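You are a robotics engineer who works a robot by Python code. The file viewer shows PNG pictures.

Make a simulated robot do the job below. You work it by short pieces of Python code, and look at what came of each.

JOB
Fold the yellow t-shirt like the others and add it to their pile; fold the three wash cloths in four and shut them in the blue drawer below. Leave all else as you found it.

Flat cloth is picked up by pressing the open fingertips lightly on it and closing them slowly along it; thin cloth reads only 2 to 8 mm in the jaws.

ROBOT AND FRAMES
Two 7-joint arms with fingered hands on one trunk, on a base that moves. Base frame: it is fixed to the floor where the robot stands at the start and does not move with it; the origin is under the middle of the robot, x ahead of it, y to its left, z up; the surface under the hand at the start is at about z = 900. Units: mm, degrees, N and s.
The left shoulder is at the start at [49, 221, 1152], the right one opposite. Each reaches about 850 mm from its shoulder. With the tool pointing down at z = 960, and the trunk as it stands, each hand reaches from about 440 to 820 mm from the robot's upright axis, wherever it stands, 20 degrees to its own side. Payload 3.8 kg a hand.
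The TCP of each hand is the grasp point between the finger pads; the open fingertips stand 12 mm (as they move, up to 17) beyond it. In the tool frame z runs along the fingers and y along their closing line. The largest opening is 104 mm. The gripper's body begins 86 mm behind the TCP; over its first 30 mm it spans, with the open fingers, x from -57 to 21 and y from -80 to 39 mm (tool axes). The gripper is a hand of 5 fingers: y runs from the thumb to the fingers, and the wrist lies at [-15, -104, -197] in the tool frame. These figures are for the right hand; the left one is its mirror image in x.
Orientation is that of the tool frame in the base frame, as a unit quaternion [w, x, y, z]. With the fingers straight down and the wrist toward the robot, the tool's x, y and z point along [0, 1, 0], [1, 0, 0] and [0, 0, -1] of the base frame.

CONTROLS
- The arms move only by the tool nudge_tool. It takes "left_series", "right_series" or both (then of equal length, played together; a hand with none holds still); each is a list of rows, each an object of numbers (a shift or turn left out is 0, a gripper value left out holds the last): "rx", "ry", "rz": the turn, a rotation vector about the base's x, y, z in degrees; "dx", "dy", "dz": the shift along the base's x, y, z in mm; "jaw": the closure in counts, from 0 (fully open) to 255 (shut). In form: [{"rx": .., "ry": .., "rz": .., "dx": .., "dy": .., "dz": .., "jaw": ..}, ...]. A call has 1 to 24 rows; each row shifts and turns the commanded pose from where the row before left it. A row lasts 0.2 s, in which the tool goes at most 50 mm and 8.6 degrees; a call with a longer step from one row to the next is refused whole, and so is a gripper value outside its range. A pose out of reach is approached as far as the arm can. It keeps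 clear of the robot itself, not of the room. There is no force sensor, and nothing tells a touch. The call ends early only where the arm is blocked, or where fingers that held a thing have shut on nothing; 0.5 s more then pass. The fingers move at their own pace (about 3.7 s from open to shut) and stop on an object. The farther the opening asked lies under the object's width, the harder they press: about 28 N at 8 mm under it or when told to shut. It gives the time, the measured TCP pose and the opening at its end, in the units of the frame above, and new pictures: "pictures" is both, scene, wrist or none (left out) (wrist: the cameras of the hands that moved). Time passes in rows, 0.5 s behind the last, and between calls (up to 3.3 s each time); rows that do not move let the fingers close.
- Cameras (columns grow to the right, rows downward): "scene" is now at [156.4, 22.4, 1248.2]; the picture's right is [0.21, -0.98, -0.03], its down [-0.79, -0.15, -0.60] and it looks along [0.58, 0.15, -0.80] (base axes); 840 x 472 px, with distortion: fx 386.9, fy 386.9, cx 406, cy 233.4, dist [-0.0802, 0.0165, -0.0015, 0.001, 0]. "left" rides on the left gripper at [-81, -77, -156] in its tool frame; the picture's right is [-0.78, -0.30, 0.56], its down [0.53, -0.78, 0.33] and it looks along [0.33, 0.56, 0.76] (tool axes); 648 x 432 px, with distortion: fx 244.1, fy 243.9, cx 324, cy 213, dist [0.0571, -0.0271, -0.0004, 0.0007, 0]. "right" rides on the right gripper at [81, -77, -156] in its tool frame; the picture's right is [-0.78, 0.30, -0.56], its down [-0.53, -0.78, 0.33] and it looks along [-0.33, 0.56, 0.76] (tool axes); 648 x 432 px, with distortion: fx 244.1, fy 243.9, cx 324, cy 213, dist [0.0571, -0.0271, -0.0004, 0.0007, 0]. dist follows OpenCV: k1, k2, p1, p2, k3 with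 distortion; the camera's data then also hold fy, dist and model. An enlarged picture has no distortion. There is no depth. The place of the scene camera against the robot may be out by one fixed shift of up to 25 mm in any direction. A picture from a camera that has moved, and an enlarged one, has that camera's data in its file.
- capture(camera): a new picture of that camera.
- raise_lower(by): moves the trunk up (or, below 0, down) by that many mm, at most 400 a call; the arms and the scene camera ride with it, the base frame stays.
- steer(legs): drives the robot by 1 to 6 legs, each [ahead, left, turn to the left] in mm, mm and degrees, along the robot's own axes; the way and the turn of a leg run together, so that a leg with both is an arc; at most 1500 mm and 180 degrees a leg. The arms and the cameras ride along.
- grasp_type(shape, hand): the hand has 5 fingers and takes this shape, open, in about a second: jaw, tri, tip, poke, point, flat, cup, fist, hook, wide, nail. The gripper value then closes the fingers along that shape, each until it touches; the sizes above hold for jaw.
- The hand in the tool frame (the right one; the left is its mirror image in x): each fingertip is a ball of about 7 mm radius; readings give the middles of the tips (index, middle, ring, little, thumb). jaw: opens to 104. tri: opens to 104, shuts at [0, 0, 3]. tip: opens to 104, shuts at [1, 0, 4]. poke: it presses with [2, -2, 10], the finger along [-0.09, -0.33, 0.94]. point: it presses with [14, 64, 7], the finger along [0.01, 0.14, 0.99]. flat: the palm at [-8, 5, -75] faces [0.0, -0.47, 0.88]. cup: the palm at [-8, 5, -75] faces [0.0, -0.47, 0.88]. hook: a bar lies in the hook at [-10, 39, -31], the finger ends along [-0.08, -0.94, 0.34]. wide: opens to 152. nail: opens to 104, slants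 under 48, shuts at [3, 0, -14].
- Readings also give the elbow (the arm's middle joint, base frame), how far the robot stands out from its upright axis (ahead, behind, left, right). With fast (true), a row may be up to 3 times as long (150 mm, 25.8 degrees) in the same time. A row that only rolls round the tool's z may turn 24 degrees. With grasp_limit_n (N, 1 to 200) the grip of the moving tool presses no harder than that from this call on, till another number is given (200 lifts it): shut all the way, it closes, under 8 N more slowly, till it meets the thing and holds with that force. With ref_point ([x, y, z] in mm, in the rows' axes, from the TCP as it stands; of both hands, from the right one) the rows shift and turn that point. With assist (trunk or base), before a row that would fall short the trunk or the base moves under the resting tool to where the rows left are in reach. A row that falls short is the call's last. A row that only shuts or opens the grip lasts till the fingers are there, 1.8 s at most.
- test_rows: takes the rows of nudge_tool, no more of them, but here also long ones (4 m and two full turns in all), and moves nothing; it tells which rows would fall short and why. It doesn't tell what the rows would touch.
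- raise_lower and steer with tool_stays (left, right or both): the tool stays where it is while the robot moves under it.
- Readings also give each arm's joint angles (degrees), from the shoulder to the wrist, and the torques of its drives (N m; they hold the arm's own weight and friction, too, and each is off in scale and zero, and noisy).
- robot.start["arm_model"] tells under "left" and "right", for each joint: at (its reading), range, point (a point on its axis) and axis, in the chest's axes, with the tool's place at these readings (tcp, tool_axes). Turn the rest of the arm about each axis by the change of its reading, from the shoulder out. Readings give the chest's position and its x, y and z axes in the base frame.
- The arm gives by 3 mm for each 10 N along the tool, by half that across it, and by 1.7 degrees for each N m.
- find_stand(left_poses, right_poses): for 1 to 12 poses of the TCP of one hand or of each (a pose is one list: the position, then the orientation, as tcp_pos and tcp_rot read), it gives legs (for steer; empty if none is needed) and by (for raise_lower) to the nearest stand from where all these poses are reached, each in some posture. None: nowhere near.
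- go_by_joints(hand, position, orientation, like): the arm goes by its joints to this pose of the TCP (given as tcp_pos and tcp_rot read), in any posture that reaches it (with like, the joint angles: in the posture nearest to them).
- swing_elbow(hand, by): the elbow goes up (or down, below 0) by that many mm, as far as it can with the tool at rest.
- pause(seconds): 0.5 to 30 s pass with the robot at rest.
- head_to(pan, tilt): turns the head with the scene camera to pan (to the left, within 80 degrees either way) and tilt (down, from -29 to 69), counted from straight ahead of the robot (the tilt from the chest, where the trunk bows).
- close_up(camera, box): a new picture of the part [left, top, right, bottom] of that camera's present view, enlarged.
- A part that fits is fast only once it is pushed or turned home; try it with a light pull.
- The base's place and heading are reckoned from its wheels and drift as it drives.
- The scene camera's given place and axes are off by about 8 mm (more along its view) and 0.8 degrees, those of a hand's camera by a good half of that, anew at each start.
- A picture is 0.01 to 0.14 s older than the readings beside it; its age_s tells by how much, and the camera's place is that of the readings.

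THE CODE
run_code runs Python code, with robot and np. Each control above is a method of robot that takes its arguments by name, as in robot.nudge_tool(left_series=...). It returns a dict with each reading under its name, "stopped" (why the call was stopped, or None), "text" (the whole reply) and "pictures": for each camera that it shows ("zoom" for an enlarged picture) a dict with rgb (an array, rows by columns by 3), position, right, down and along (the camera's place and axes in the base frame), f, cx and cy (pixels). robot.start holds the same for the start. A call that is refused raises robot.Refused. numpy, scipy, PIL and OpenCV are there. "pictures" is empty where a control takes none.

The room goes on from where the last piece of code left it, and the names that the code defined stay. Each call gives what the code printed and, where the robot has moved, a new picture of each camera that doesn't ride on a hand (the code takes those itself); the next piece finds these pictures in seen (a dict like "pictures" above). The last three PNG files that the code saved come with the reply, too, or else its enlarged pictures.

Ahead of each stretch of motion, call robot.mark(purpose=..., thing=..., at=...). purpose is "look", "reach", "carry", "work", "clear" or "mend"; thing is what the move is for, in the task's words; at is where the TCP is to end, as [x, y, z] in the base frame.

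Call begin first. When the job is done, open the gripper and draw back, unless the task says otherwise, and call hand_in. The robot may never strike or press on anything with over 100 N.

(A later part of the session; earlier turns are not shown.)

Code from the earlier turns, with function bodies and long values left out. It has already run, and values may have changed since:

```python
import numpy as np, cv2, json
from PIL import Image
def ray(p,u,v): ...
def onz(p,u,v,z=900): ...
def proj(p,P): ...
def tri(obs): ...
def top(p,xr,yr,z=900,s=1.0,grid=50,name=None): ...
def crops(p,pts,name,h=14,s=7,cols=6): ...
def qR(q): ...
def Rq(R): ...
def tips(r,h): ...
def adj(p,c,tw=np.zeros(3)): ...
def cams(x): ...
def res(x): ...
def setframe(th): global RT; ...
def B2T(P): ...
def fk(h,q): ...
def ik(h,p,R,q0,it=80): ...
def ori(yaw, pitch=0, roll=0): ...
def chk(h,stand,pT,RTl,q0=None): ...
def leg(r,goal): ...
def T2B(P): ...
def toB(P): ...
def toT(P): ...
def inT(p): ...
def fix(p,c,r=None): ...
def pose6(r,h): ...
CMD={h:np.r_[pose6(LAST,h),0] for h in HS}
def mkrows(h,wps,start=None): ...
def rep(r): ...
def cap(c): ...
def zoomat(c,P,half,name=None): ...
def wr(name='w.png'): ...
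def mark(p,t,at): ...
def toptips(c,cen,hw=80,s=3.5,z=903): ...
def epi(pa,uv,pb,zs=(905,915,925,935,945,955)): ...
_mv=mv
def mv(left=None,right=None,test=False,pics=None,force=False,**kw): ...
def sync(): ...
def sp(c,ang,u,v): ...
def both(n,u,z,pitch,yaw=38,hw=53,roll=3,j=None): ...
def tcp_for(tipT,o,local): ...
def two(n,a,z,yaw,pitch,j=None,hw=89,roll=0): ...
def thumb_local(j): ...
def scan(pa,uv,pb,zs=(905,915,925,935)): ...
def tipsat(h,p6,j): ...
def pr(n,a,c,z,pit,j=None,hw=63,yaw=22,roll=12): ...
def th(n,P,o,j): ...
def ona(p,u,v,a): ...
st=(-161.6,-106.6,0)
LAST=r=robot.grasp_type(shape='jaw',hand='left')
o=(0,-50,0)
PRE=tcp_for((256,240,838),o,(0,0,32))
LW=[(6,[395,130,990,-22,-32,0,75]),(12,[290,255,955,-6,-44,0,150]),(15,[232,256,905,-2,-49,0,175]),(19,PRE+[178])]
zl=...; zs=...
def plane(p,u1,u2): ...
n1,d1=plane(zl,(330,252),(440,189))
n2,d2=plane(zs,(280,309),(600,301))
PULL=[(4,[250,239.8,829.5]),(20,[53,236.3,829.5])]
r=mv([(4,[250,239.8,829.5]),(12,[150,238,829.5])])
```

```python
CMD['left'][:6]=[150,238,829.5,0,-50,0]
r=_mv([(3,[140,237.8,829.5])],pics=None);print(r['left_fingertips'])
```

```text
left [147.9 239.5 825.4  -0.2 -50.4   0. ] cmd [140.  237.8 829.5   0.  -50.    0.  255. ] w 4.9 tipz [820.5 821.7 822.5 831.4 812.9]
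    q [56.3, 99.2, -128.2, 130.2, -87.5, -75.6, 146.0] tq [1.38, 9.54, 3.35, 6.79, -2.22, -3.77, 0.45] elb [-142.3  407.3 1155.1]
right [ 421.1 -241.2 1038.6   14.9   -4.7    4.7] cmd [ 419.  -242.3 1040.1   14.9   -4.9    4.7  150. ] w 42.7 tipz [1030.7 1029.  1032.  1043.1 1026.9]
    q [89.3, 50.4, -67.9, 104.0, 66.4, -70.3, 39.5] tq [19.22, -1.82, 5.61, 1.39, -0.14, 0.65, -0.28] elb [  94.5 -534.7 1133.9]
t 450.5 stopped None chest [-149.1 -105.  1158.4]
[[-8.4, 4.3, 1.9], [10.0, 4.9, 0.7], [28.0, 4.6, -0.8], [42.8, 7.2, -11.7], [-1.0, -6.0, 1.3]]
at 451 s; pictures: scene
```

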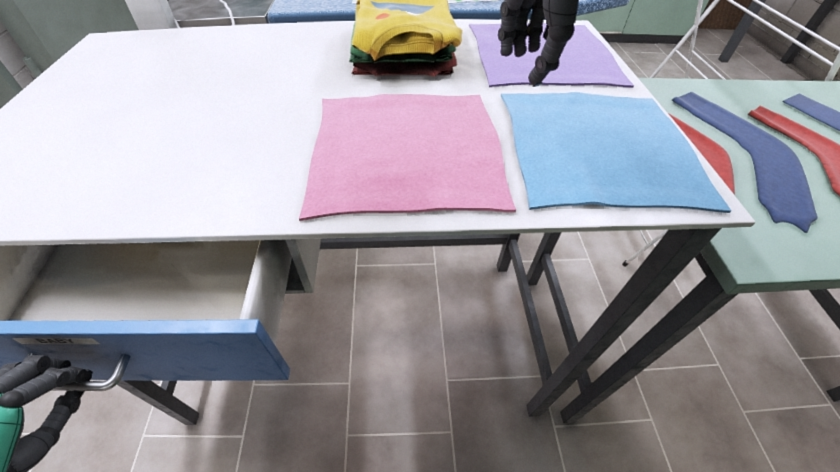

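```python
S=cap('scene');zs=zoomat('scene',np.array([260,110,830]),130,'a.png')
af=292.7-112+3
print('front top R',ona(S,259,320,af+18),ona(S,262,329,af),'front bottom R',ona(S,289,379,af))
def onb(p,u,v,b):
    o,w=ray(p,u,v);return (o+w*(b-o[1])/w[1]).round(1)
for b in (35,45,55): print(b,[onb(S,*uv,b).tolist() for uv in ((311,292),(320,240),(304,292),(286,240))])
```

```text
front top R [201.7  35.  877.8] [183.7  23.1 894.4] front bottom R [183.7  30.3 757.4]
35 [[340.3, 35.0, 705.0], [447.6, 35.0, 702.9], [317.7, 35.0, 742.0], [323.2, 35.0, 856.3]]
45 [[362.1, 45.0, 669.4], [476.8, 45.0, 667.1], [338.0, 45.0, 708.9], [343.8, 45.0, 831.0]]
55 [[383.9, 55.0, 633.7], [505.9, 55.0, 631.3], [358.2, 55.0, 675.7], [364.5, 55.0, 805.6]]
at 451 s; pictures: a.png
```

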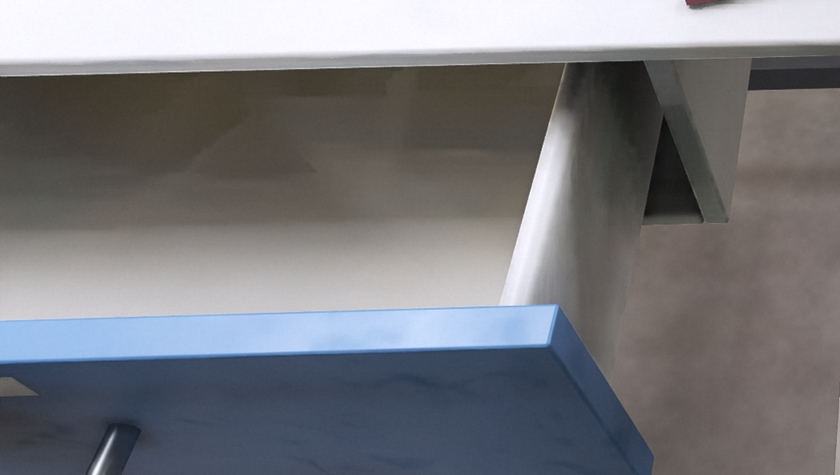

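```python
r=_mv([(5,[95,237,829.5])],pics=None,quiet=True);p=pose6(r,'left');print(p)
if p[0]<106:
    r=_mv([(5,[52,236.3,829.5])],pics=None);p=pose6(r,'left');print(p,r['left_fingertips'])
```

```text
[102.7 238.4 825.6  -0.  -50.3  -0.2]
left [ 59.9 237.9 825.6  -0.2 -50.1  -0.1] cmd [ 52.  236.3 829.5   0.  -50.    0.  255. ] w 4.9 tipz [820.3 821.9 822.6 831.6 813.2]
    q [35.2, 98.5, -125.1, 130.2, -96.7, -91.0, 146.8] tq [-1.91, 11.62, -0.4, 6.09, -2.38, -3.6, 0.44] elb [-135.9  407.4 1162.9]
right [ 420.9 -241.  1038.7   14.9   -4.7    4.7] cmd [ 419.  -242.3 1040.1   14.9   -4.9    4.7  150. ] w 42.7 tipz [1030.8 1029.1 1032.1 1043.2 1027. ]
    q [89.2, 50.4, -67.9, 104.0, 66.4, -70.3, 39.5] tq [19.5, -1.67, 5.55, 1.47, -0.15, 0.65, -0.29] elb [  94.5 -534.7 1133.9]
t 453.3 stopped None chest [-149.4 -104.8 1158.4]
[ 59.9 237.9 825.6  -0.2 -50.1  -0.1] [[-8.3, 4.4, 2.7], [10.0, 4.9, 0.7], [28.0, 4.6, -0.8], [42.8, 7.2, -11.7], [-1.0, -6.0, 1.3]]
at 453 s; pictures: scene
```

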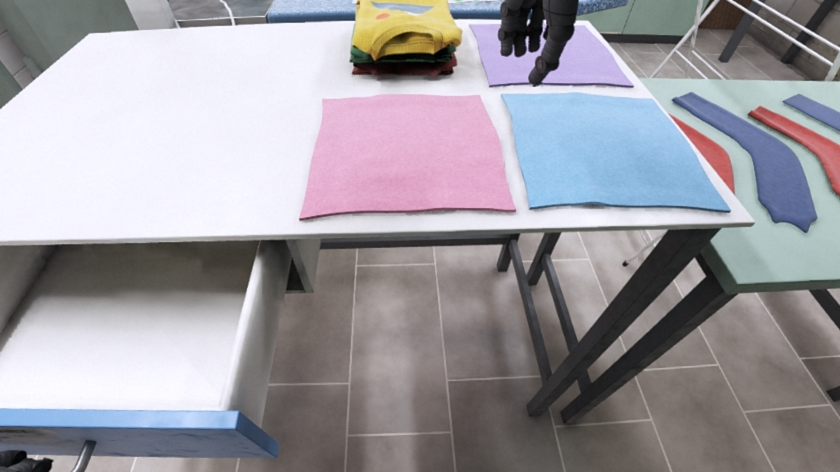

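```python
S=cap('scene');zs=zoomat('scene',np.array([440,-120,904]),130,'a.png')
mark('clear','blue drawer',[35,260,880])
A=[(1,[58,237.5,827,0,-50,0,225]),(5,[59,238,827,0,-50,0,178]),(8,[36,242,848,0,-50,0,178]),(13,[40,320,925,-15,-45,0,178]),(19,[220,290,975,-22,-30,0,178]),(24,[400,130,985,-18,-12,0,178])]
print(mv(A,test=True))
top(zs,(280,640),(-290,60),904,2.5,20,'t.png');
```

```text
step 64 mm 4.8 deg; left hand would fall short: row 14, 15, 16, 17, 18, 19, 20, 21, 22, 23, 24 (row 14: joint 6, 7 at its end (1 is at the shoulder); short by 12.0 mm and 2.0 degrees; another posture of the arm reaches the last pose; with assist the robot looks for a place from which the rows are in reach)
False
at 453 s; pictures: scene, a.png, t.png
```

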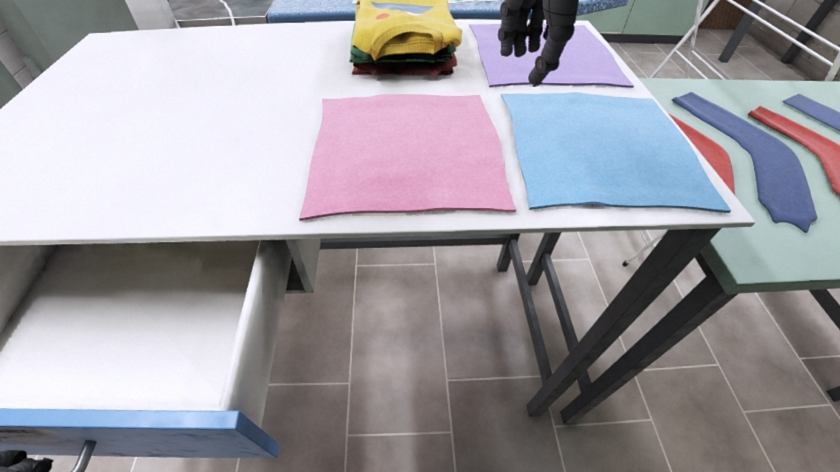

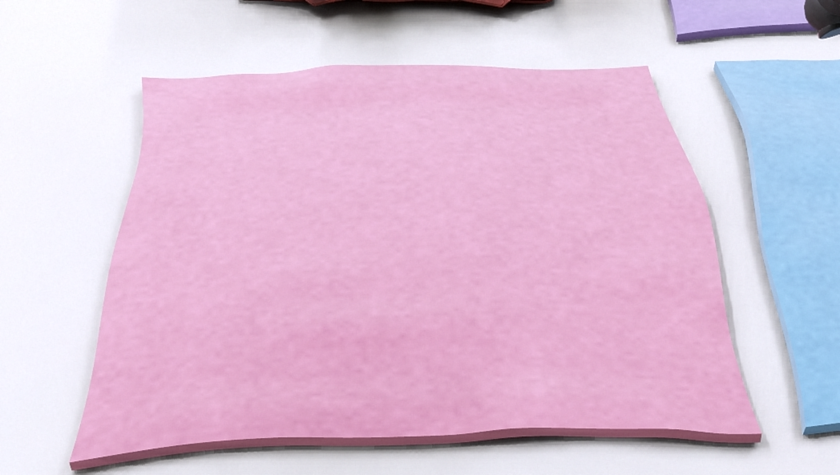

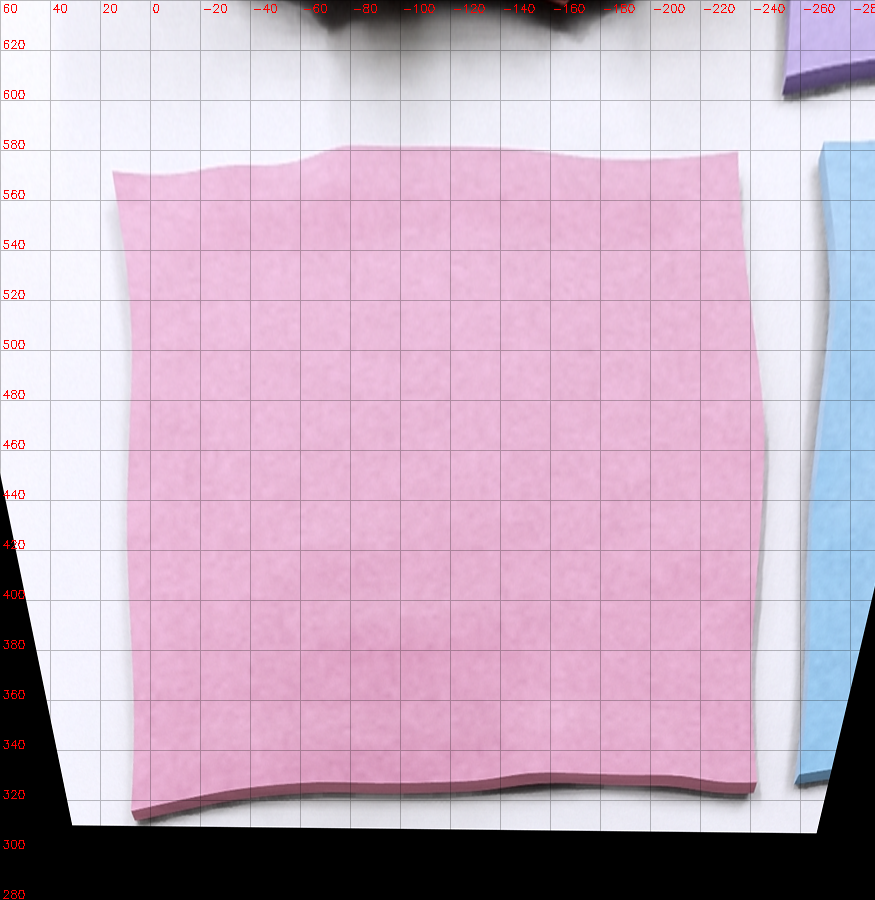

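```python
base=[(1,[58,237.5,827,0,-50,0,225]),(5,[59,238,827,0,-50,0,178]),(8,[36,244,848,0,-49,0,178])]
for name,w in (('a',[(13,[45,350,925,12,-36,0,178]),(18,[200,345,955,5,-26,0,178]),(24,[380,200,975,-8,-14,0,178])]),
               ('b',[(13,[45,340,922,18,-42,0,178]),(18,[200,345,950,10,-32,0,178]),(24,[380,200,975,-5,-16,0,178])]),
               ('c',[(13,[45,330,922,0,-30,0,178]),(18,[200,335,950,-5,-22,0,178]),(24,[380,200,975,-8,-14,0,178])])):
    print(name,mv(base+w,test=True))
```

```text
step 52 mm 4.8 deg; left hand would fall short: row 13, 14, 15, 16, 17, 18, 19, 20, 21, 22, 23, 24 (row 13: joint 4, 7 at its end (1 is at the shoulder); short by 6.0 mm and 1.0 degrees; another posture of the arm reaches the last pose; with assist the robot looks for a place from which the rows are in reach)
a False
step 53 mm 5.5 deg; left hand would fall short: row 13, 14, 15, 16, 17, 18, 19, 20, 21, 22, 23, 24 (row 13: joint 4 at its end (1 is at the shoulder); short by 16.0 mm and 3.0 degrees; another posture of the arm reaches the last pose; with assist the robot looks for a place from which the rows are in reach)
b False
step 51 mm 4.9 deg; left hand would fall short: row 12, 13, 14, 15, 16, 17, 18, 19, 20, 21, 22, 23, 24 (row 12: joint 4, 7 at its end (1 is at the shoulder); short by 6.0 mm and 1.0 degrees; another posture of the arm reaches the last pose; with assist the robot looks for a place from which the rows are in reach)
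c False
at 453 s; pictures: scene
```

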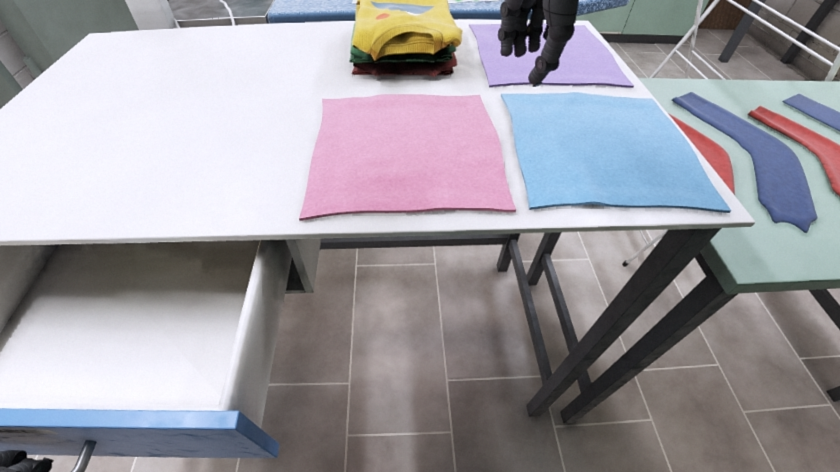

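```python
def ok(**a):
    s={h+'_series':mkrows(h,w)[0] for h,w in a.items()}
    n=max(len(v) for v in s.values())
    for v in s.values():
        while len(v)<n: v.append(dict(dx=0))
    t=robot.test_rows(**s)['text'];return t.startswith('every row'),t[:170]
base=[(1,[58,237.5,827,0,-50,0,225]),(4,[59,238,827,0,-50,0,178]),(7,[36,246,848,2,-50,0,178])]
import itertools
for b1,y1,p1 in itertools.product((340,390),(10,25),(-45,-58)):
    w=[(13,[45,b1,928,y1,p1,0,178]),(18,[200,b1,950,y1*.6,p1*.75,0,178]),(24,[400,250,975,-3,-20,0,178])]
    print(b1,y1,p1,ok(left=base+w))
```

```text
340 10 -45 (False, 'left hand would fall short: row 15 (row 15: joint 4, 7 at its end (1 is at the shoulder); short by 9.0 mm and 1.0 degrees; another posture of the arm reaches the last pos')
340 10 -58 (True, 'every row is in reach\nleft fingertips at the last pose, as now bent (base frame): [[466.0, 77.0, 975.0], [473.0, 93.0, 976.0], [480.0, 110.0, 977.0], [485.0, 124.0, 989.0')
340 25 -45 (False, 'left hand would fall short: row 11, 12, 13, 14, 15, 16, 17, 18, 19, 20, 21, 22, 23 (row 11: joint 4 at its end (1 is at the shoulder); short by 6.0 mm and 1.0 degrees; an')
340 25 -58 (False, 'left hand would fall short: row 15, 16, 17, 18, 19, 20, 21, 22, 23, 24 (row 15: joint 4 at its end (1 is at the shoulder); short by 26.0 mm and 3.0 degrees; another postu')
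390 10 -45 (False, 'left hand would fall short: row 12, 13, 14, 15, 16, 17, 18, 19, 20 (row 12: joint 7 at its end (1 is at the shoulder); short by 14.0 mm and 1.0 degrees; another posture o')
390 10 -58 (False, 'left hand would fall short: row 13, 14, 15, 16, 17, 18, 19 (row 13: joint 7 at its end (1 is at the shoulder); short by 3.0 mm and 0.0 degrees; another posture of the arm')
390 25 -45 (True, 'every row is in reach\nleft fingertips at the last pose, as now bent (base frame): [[465.0, 77.0, 975.0], [473.0, 94.0, 976.0], [480.0, 110.0, 977.0], [485.0, 124.0, 989.0')
390 25 -58 (True, 'every row is in reach\nleft fingertips at the last pose, as now bent (base frame): [[465.0, 77.0, 975.0], [473.0, 94.0, 976.0], [480.0, 110.0, 977.0], [485.0, 124.0, 989.0')
at 453 s; pictures: scene
```

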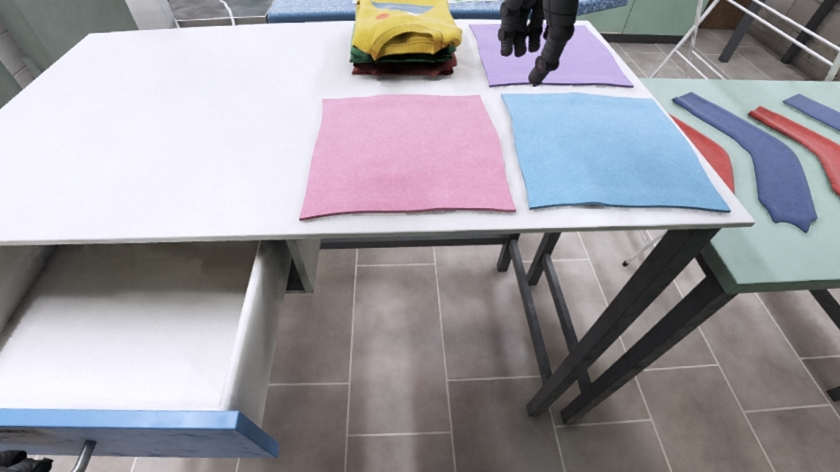

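```python
w=base+[(13,[45,345,932,10,-58,0,178]),(18,[190,345,958,6,-44,0,178]),(24,[365,270,975,-3,-22,0,178])]
if mv(w,test=True):
    r=mv(w,quiet=True)
    mark('reach','pink wash cloth',[560,-14,912])
    LW=[(8,[530,30,965,-8,-3,-4,177]),(12,[561,-14,930,-8,2,-4,177])]
    RW=[(8,[550,-212,975,9,1,4,177]),(12,[566,-207,930,8,2,4,177])]
    r=mv(LW,RW)
    Image.fromarray(np.hstack([toptips('left',(555,-20),hw=70,s=4,z=905),toptips('right',(560,-200),hw=70,s=4,z=905)])).save('c.png')
```

```text
step 42 mm 5.3 deg; every row is in reach
step 50 mm 3.5 deg; left hand would fall short: row 8, 9, 10, 11, 12 (row 8: joint 1, 2 at its end (1 is at the shoulder); short by 7.0 mm and 1.0 degrees; another posture of the arm reaches the last pose; with assist the robot looks for a place from which the rows are in reach)
Traceback (most recent call last):
  File "code167", line 7, in <module>
    r=mv(LW,RW)
  File "code40", line 14, in mv
    if not ok and not force: raise RuntimeError('not run: rows fall short')
                             ^^^^^^^^^^^^^^^^^^^^^^^^^^^^^^^^^^^^^^^^^^^^^^
RuntimeError: not run: rows fall short
at 460 s; pictures: scene
```

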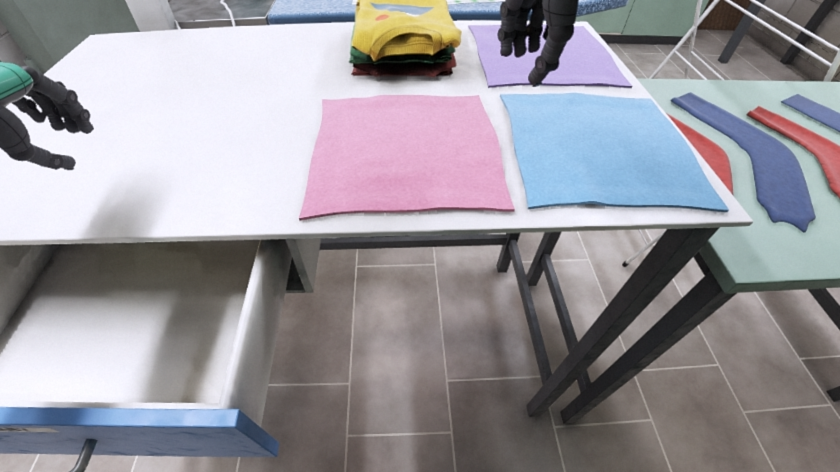

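```python
rep(LAST)
print(robot.start['arm_model']['left']['range'])
q0=LAST['left_joint angles']
for seed in (q0,[80,30,-60,70,70,-60,20]):
    for P,o in (((365,270,975),(-3,-22,0)),((561,-14,930),(-8,2,-4))):
        q,e,PT=chk('left',st,P,ori(*o),seed);print(np.round(q),round(e,1),PT[3].round())
```

```text
left [365.1 269.7 975.3  -3.  -22.   -0.2] cmd [365. 270. 975.  -3. -22.   0. 178.] w 30.5 tipz [973.4 972.5 977.2 988.4 956.6]
    q [-2.5, 131.3, -18.3, 121.2, -14.3, -15.9, 140.9] tq [7.75, 9.11, 6.28, -3.08, -0.01, -0.66, 0.09] elb [ -52.4  340.5 1332. ]
right [ 418.9 -242.1 1040.3   14.9   -4.9    4.7] cmd [ 419.  -242.3 1040.1   14.9   -4.9    4.7  150. ] w 42.7 tipz [1032.5 1030.8 1033.9 1045.  1028.5]
    q [89.2, 50.4, -67.9, 104.0, 66.4, -70.3, 39.5] tq [19.14, -1.49, 6.0, 0.9, -0.08, 0.68, -0.25] elb [  94.5 -534.7 1133.9]
t 459.6 stopped None chest [-152.  -105.6 1159. ]
[[-66.0, 170.0], [-23.0, 147.0], [-147.0, 147.0], [2.0, 144.0], [-164.0, 164.0], [-115.0, 115.0], [-172.0, 172.0]]
[ -2. 131. -19. 121. -14. -16. 141.] 0.0 [ -53.  340. 1330.]
[-63. 144.  57.  83.  79. -31.  53.] 75.3 [ 129.  266. 1219.]
[ 57.  97. -58. 121.  49. -31.  48.] 0.1 [-110.  407. 1170.]
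[ 86.  16. -68.  50.  58. -63.  26.] 0.2 [ 172.  169. 1103.]
at 460 s; pictures: none, as the robot has not moved
```

```python
LAST=r=robot.swing_elbow(hand='left',by=-200);rep(r)
LW=[(9,[530,30,965,-8,-3,-4,177]),(13,[561,-14,930,-8,2,-4,177])]
RW=[(9,[550,-212,975,9,1,4,177]),(13,[566,-207,930,8,2,4,177])]
r=mv(LW,RW)
Image.fromarray(np.hstack([toptips('left',(555,-20),hw=70,s=4,z=905),toptips('right',(560,-200),hw=70,s=4,z=905)])).save('c.png')
```

```text
left [364.9 269.7 975.2  -3.  -22.1  -0.1] cmd [365. 270. 975.  -3. -22.   0. 178.] w 30.5 tipz [973.4 972.5 977.1 988.4 956.4]
    q [63.9, 96.5, -63.9, 121.4, 49.0, -30.9, 48.2] tq [6.38, 6.25, 8.87, 0.26, -0.38, 0.81, 0.15] elb [-110.3  408.1 1167. ]
right [ 419.2 -242.3 1040.2   14.9   -4.9    4.7] cmd [ 419.  -242.3 1040.1   14.9   -4.9    4.7  150. ] w 42.7 tipz [1032.4 1030.7 1033.8 1044.9 1028.4]
    q [89.4, 50.4, -67.8, 104.0, 66.5, -70.5, 39.5] tq [19.4, -1.65, 5.72, 1.39, -0.12, 0.6, -0.23] elb [  94.6 -534.4 1132.8]
t 462.2 stopped None chest [-151.2 -105.7 1157.5]
left [561.  -14.1 930.4  -8.2   1.8  -4. ] cmd [561. -14. 930.  -8.   2.  -4. 177.] w 30.5 tipz [919.2 917.3 921.4 931.5 920.8]
    q [85.4, 16.2, -67.5, 50.2, 57.8, -62.6, 25.7] tq [17.82, 0.0, 6.37, 3.53, -0.2, 0.83, 0.09] elb [ 171.5  170.4 1103.1]
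right [ 566.2 -207.5  929.9    7.8    2.2    4.1] cmd [ 566. -207.  930.    8.    2.    4.  177.] w 31.9 tipz [918.1 916.8 919.7 931.4 921. ]
    q [87.6, 16.4, -71.6, 47.3, 62.5, -60.9, 24.4] tq [26.28, -2.52, 3.69, 3.26, -0.02, 0.55, -0.28] elb [ 173.2 -382.2 1111.9]
t 465.3 stopped None chest [-151.8 -105.9 1158.7]
at 465 s; pictures: scene, c.png
```

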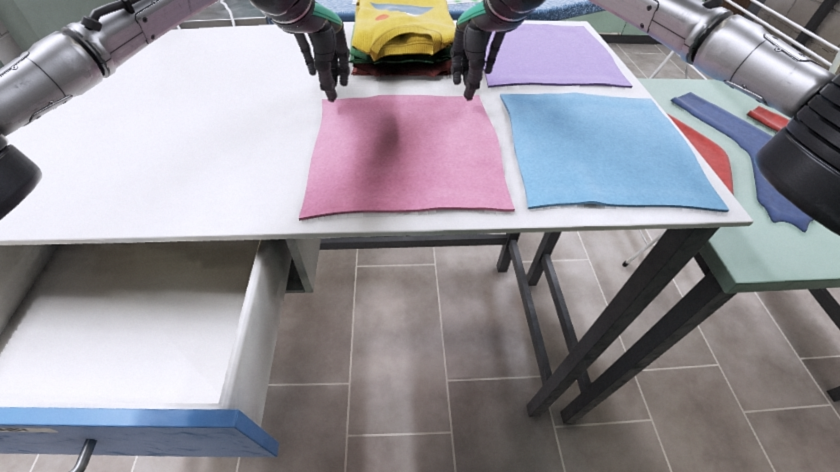

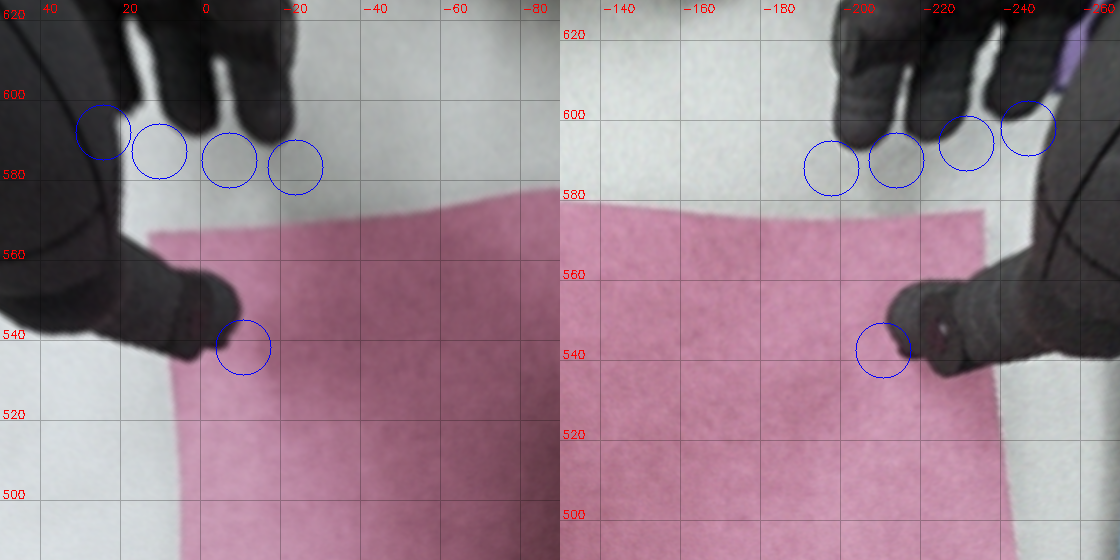

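```python
LW=[(3,[558,-20,916]),(4,[558,-20,912.5]),(5,[]),(9,[549,-18.7,912.5,None,None,None,222]),(10,[545,-18,912.5,None,None,None,255]),(13,[])]
RW=[(3,[565,-206,917]),(4,[565,-206,913.2]),(5,[]),(9,[556,-207.3,913.2,None,None,None,222]),(10,[552,-208,913.2,None,None,None,255]),(13,[])]
r=mv(LW,RW);print(r['left_fingertips'],r['right_fingertips'])
a=zoomat('left',np.array([545,-25,910]),80);b=zoomat('right',np.array([552,-200,910]),80)
Image.fromarray(np.hstack([a['rgb'],b['rgb']])).save('c.png');top(cap('scene'),(280,640),(-290,60),904,2,20,'t.png');
```

```text
left [543.9 -19.8 913.8  -8.3   2.   -4.3] cmd [545.  -18.  912.5  -8.    2.   -4.  255. ] w 5.1 tipz [902.  904.  904.6 915.2 908.2]
    q [82.6, 19.1, -67.9, 57.1, 55.9, -63.1, 29.9] tq [16.36, 1.94, 5.2, 1.6, -0.73, -0.04, -0.09] elb [ 165.9  184.6 1089.1]
right [ 551.6 -208.1  914.4    7.8    2.1    4.2] cmd [ 552.  -208.   913.2    8.     2.     4.   255. ] w 8.4 tipz [902.9 901.6 905.  916.  908.7]
    q [86.4, 20.4, -74.7, 54.6, 62.5, -59.8, 29.0] tq [23.36, -0.92, 3.53, 1.12, -0.32, 0.09, -0.46] elb [ 166.8 -401.8 1105.2]
t 468.8 stopped None chest [-152.  -106.2 1158. ]
[[-5.8, 12.1, 4.8], [11.1, 8.5, 1.7], [28.1, 5.5, -0.1], [42.2, 6.9, -11.8], [-3.1, 1.1, -1.2]] [[8.3, 13.2, 4.7], [-11.2, 12.4, 4.5], [-27.7, 6.8, 0.1], [-42.7, 9.2, -12.1], [3.6, -2.1, -1.0]]
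at 469 s; pictures: scene, c.png, t.png
```

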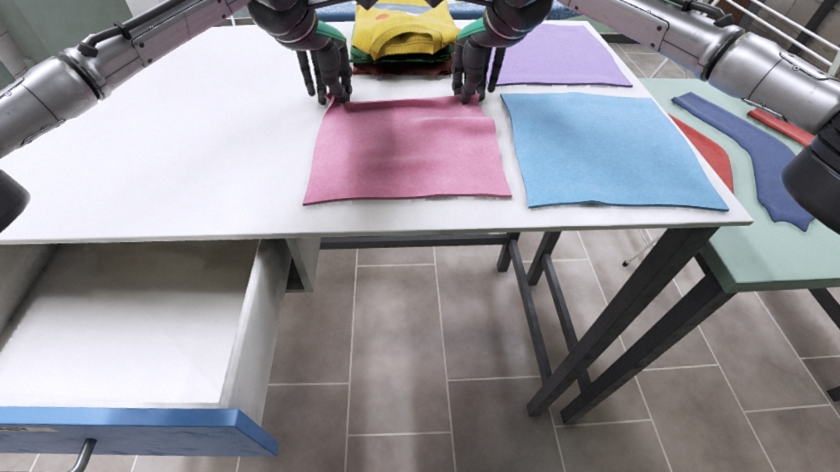

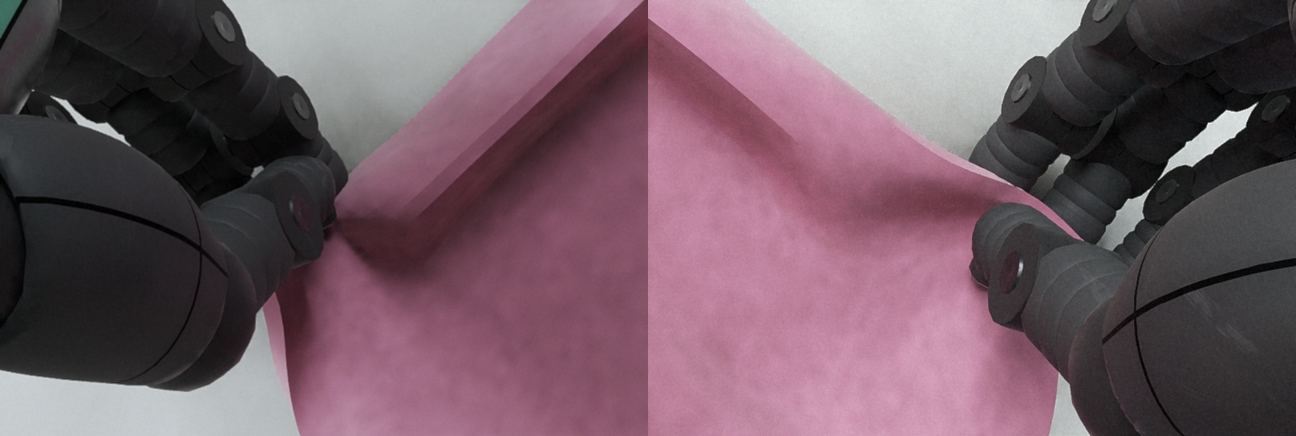

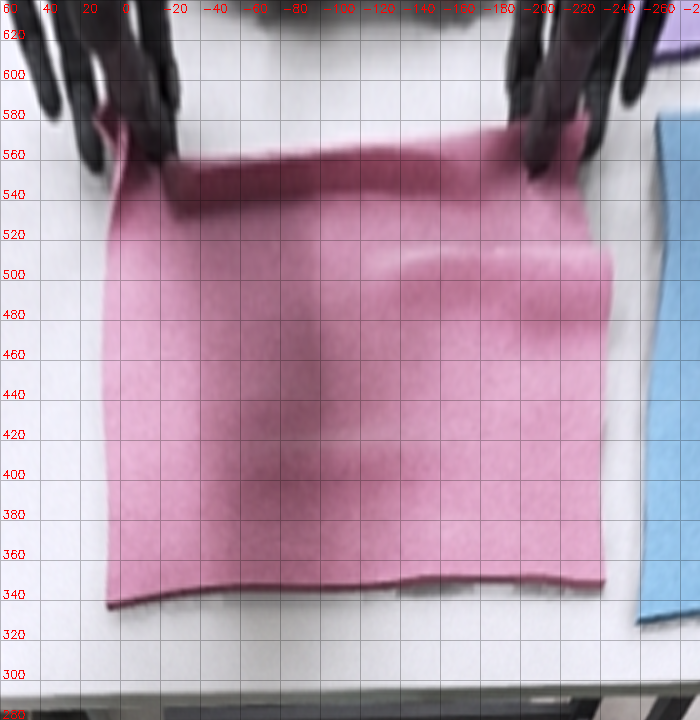

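```python
def p2(n,a,z,pit,j=None,da=4,bl=-18,br=-208,yaw=8,roll=4): return (n,[a-da,bl,z,-yaw,pit,-roll,j]),(n,[a+da,br,z,yaw,pit,roll,j])
W=[p2(3,541,940,-3),p2(7,500,980,-16),p2(11,445,985,-30,yaw=10),p2(16,384,936,-42,yaw=12,bl=-20,br=-211)]
LW,RW=[w[0] for w in W],[w[1] for w in W]
mark('work','pink wash cloth',LW[-1][1])
r=mv(LW,RW);print(r['left_fingertips'],r['right_fingertips'])
zoomat('scene',np.array([410,-115,915]),130,'a.png');wr();top(cap('scene'),(280,560),(-290,60),906,2,20,'t.png');
```

```text
left [380.  -19.3 935.8 -11.8 -41.8  -4.4] cmd [380. -20. 936. -12. -42.  -4. 255.] w 0.0 tipz [932.1 929.1 927.8 938.2 936.1]
    q [51.5, 55.9, -68.2, 126.7, -15.8, -51.4, 84.1] tq [9.56, 3.86, 7.78, 3.48, -0.91, -0.01, 0.03] elb [  24.6  341.7 1026.1]
right [ 387.9 -210.7  936.    11.8  -42.     4.3] cmd [ 388. -211.  936.   12.  -42.    4.  255.] w 5.7 tipz [934.9 932.8 931.3 939.7 928.9]
    q [58.0, 59.8, -74.4, 125.8, -16.2, -48.9, 89.5] tq [14.01, 0.61, 5.11, 3.65, -0.56, -0.18, -0.28] elb [  24.9 -565.5 1049.9]
t 473.5 stopped None chest [-151.7 -106.  1158.3]
[[-9.8, 10.1, 5.4], [10.6, 2.8, 1.3], [27.8, 0.4, -0.4], [42.4, 4.2, -12.1], [-5.5, 7.1, -3.0]] [[1.0, 14.2, 5.0], [-11.8, 10.7, 3.6], [-28.4, 5.6, -0.2], [-42.6, 6.9, -11.5], [-0.5, -1.2, -1.0]]
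at 474 s; pictures: scene, a.png, w.png, t.png
```

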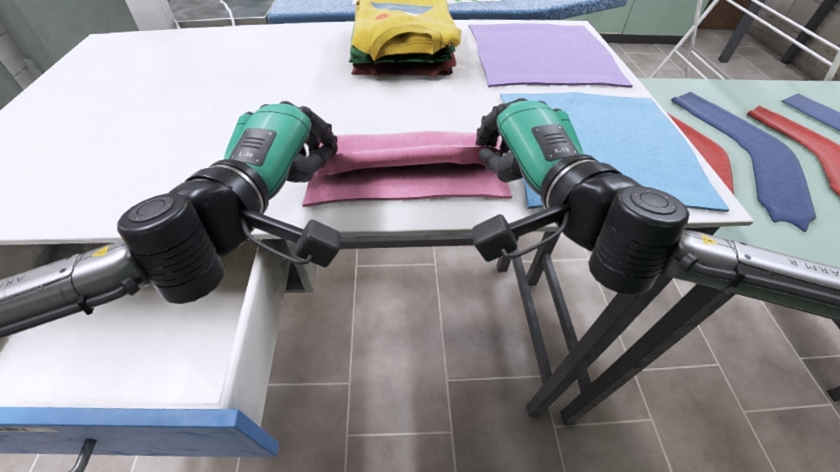

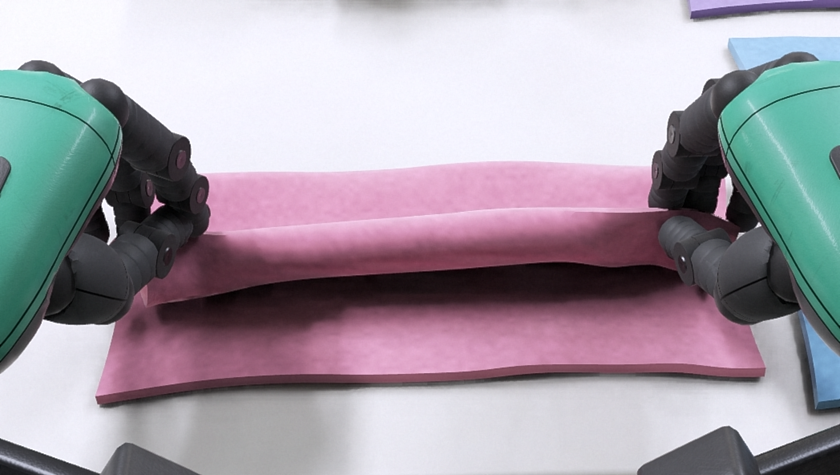

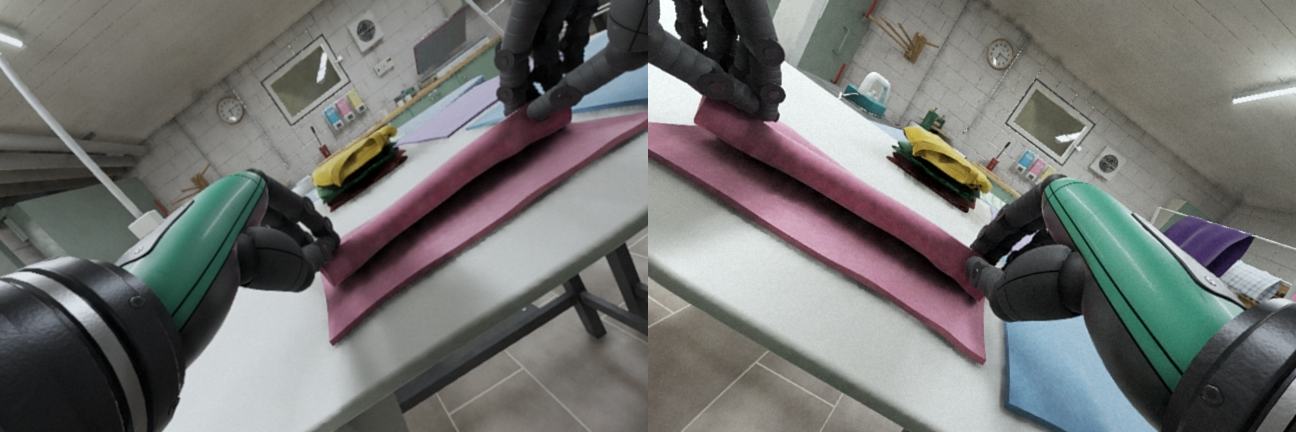

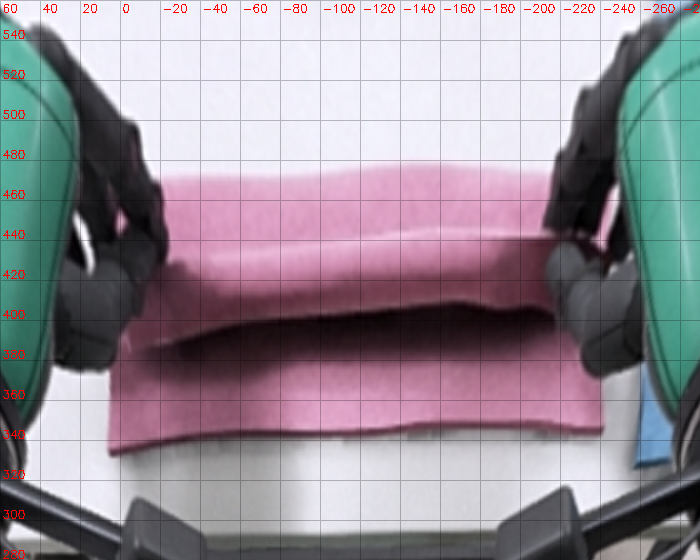

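```python
k=dict(yaw=12,bl=-20,br=-211)
W=[p2(3,377,932,-36,205,**k),p2(7,347,925,-25,200,**k),p2(10,318,924,-22,200,**k),p2(14,320,975,-18,190,**k)]
LW,RW=[w[0] for w in W],[w[1] for w in W]
mark('clear','pink wash cloth',LW[-1][1])
r=mv(LW,RW)
zoomat('scene',np.array([410,-115,915]),130,'a.png');wr();top(cap('scene'),(280,560),(-290,60),908,2,20,'t.png');
```

```text
left [315.6 -19.  975.2 -11.8 -18.1  -4.1] cmd [316. -20. 975. -12. -18.  -4. 190.] w 24.8 tipz [971.3 970.3 973.2 984.4 958.8]
    q [66.8, 57.0, -64.2, 136.2, 30.6, -71.8, 66.5] tq [10.07, 1.0, 7.16, 2.23, -0.82, 0.56, 0.12] elb [  49.9  345.3 1072.1]
right [ 323.7 -210.8  975.3   12.   -17.9    4.2] cmd [ 324. -211.  975.   12.  -18.    4.  190.] w 26.2 tipz [970.9 969.9 973.6 984.2 958.7]
    q [74.2, 62.1, -71.0, 135.3, 33.9, -66.0, 67.7] tq [14.2, -1.13, 4.95, 2.49, -0.38, 0.31, -0.23] elb [  39.3 -572.5 1099. ]
t 476.7 stopped None chest [-151.9 -106.  1158.8]
at 477 s; pictures: scene, a.png, w.png, t.png
```

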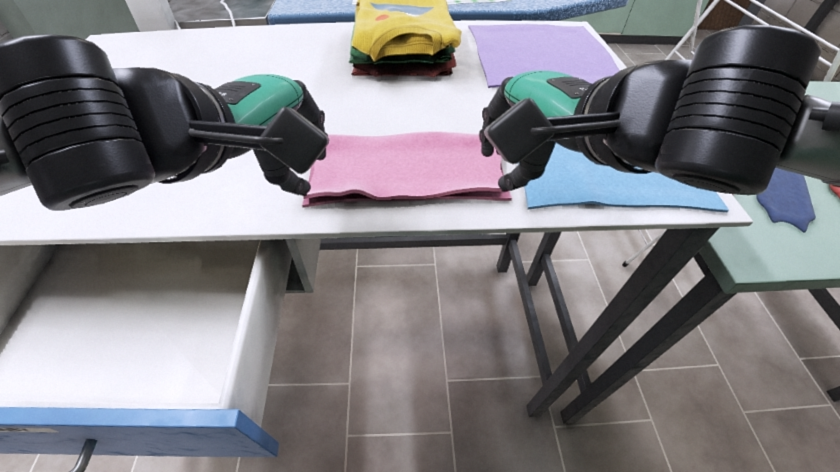

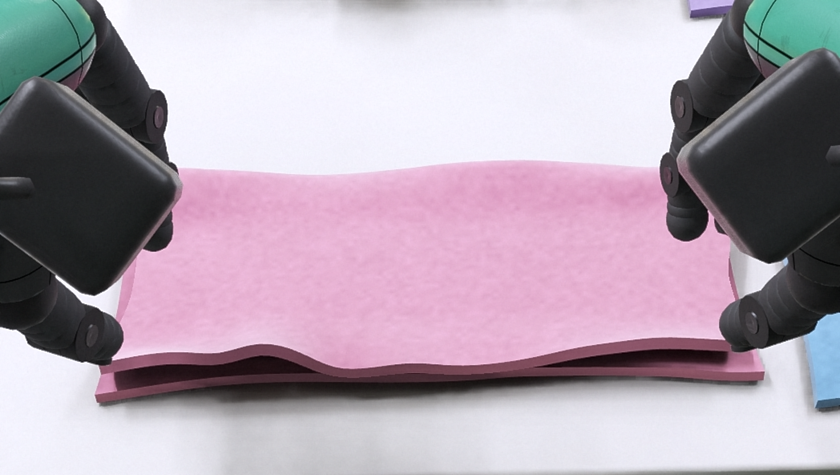

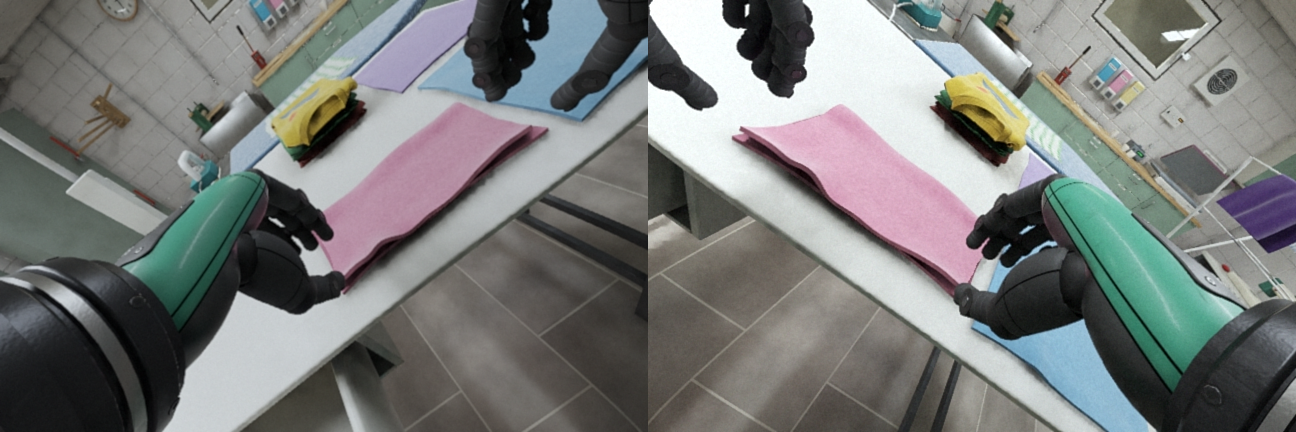

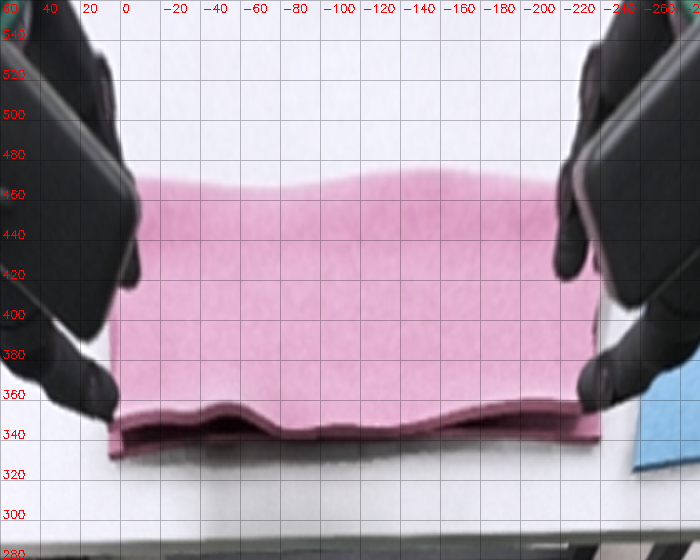

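```python
mark('reach','pink wash cloth',[400,-225,913])
LW=[(7,[380,-110,990,-55,-6,0,170]),(12,[400,-215,965,-86,1,0,168]),(15,[400,-225,938,-90,2,0,168])]
RW=[(10,[440,-430,1020,10,-5,4,177])]
r=mv(LW,RW)
Image.fromarray(toptips('left',(400,-190),hw=110,s=3.5,z=907)).save('c.png');top(cap('scene'),(280,560),(-290,60),908,2,20,'t.png');
```

```text
left [ 400.3 -224.1  938.   -90.1    1.9   -0.3] cmd [ 400. -225.  938.  -90.    2.    0.  168.] w 34.0 tipz [927.1 925.9 930.2 941.5 929.8]
    q [85.5, 1.6, -69.0, 53.1, 91.8, -72.9, -44.3] tq [17.26, -1.46, 6.98, 3.33, 0.67, 0.55, 0.06] elb [ 176.    96.1 1101. ]
right [ 440.  -429.9 1019.9   10.    -5.     4.1] cmd [ 440. -430. 1020.   10.   -5.    4.  177.] w 31.6 tipz [1011.3 1011.2 1013.  1024.5 1008.1]
    q [84.2, 67.6, -64.5, 94.0, 78.3, -61.8, 16.9] tq [17.22, -0.6, 5.83, 1.47, 0.06, 0.77, -0.27] elb [  22.5 -586.6 1133. ]
t 480.1 stopped None chest [-151.5 -106.  1158.1]
at 480 s; pictures: scene, c.png, t.png
```

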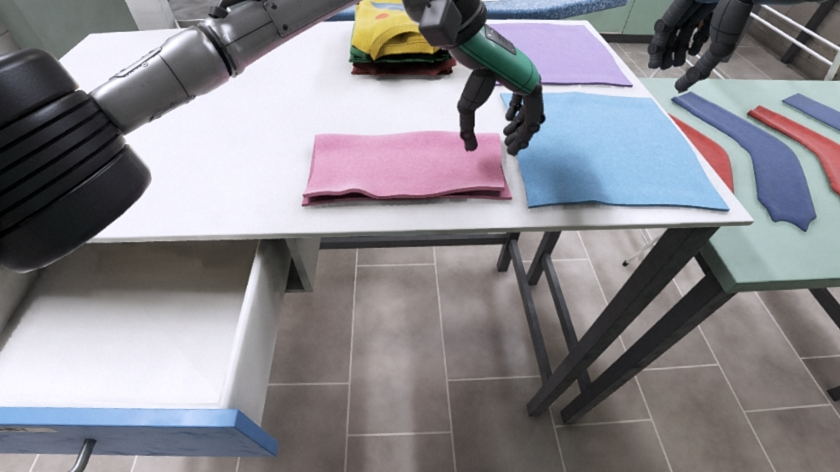

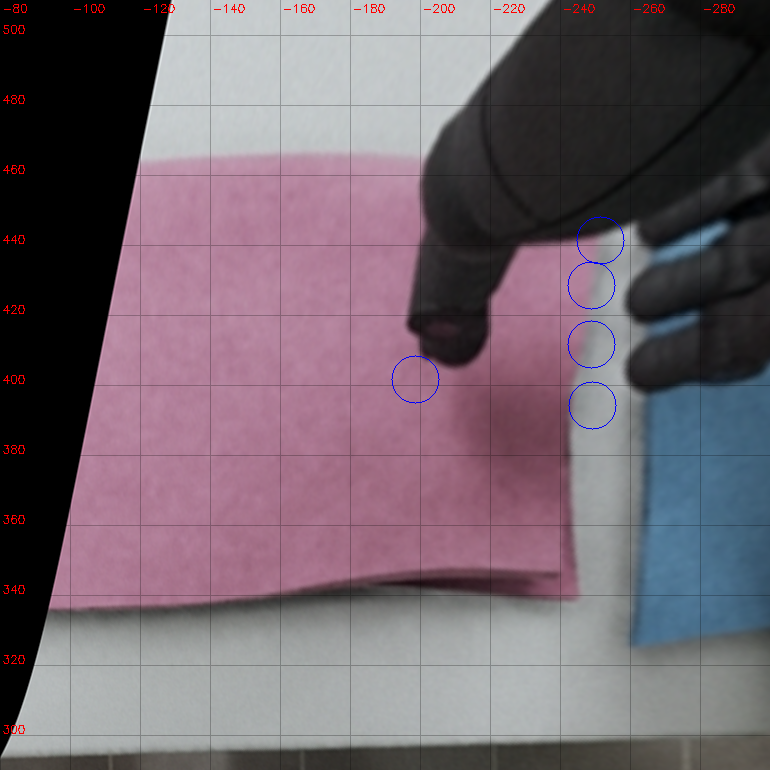

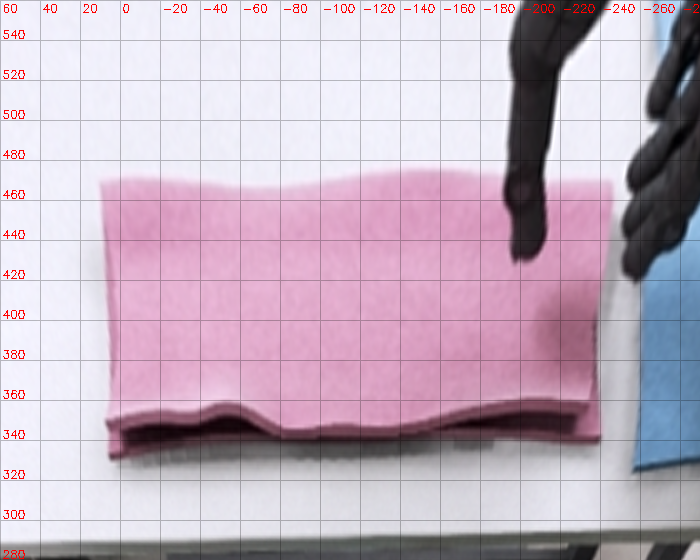

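```python
LW=[(2,[397,-232,927,-95,3,0]),(4,[397,-232.5,916]),(5,[397,-232.5,912.7]),(6,[]),(10,[398,-222,912.7,None,None,None,222]),(11,[398,-218,912.7,None,None,None,255]),(14,[])]
r=mv(LW);print(r['left_fingertips'])
zoomat('left',np.array([398,-210,910]),100,'a.png');zoomat('scene',np.array([400,-215,912]),60,'b.png');top(cap('scene'),(280,560),(-290,60),908,2,20,'t.png');
```

```text
left [ 398.8 -217.7  914.6  -94.6    3.     0.1] cmd [ 398.  -218.   912.7  -95.     3.     0.   255. ] w 11.3 tipz [902.9 902.7 906.3 919.5 908.7]
    q [83.6, 0.8, -68.9, 50.9, 91.7, -74.1, -50.9] tq [14.81, -1.56, 4.71, 2.81, 0.23, 0.06, 0.1] elb [ 174.4   92.3 1091.9]
right [ 439.8 -430.  1019.9   10.    -5.     4.1] cmd [ 440. -430. 1020.   10.   -5.    4.  177.] w 31.6 tipz [1011.3 1011.2 1013.  1024.5 1008.1]
    q [84.1, 67.6, -64.5, 93.9, 78.3, -61.8, 16.9] tq [17.12, -0.6, 6.06, 1.59, 0.08, 0.77, -0.26] elb [  22.5 -586.6 1133. ]
t 483.4 stopped None chest [-151.8 -106.1 1158.1]
[[-8.9, 13.6, 4.0], [10.3, 14.2, 4.2], [27.8, 8.1, 0.9], [41.6, 10.2, -12.3], [-4.7, -4.4, -0.9]]
at 484 s; pictures: scene, a.png, b.png, t.png
```

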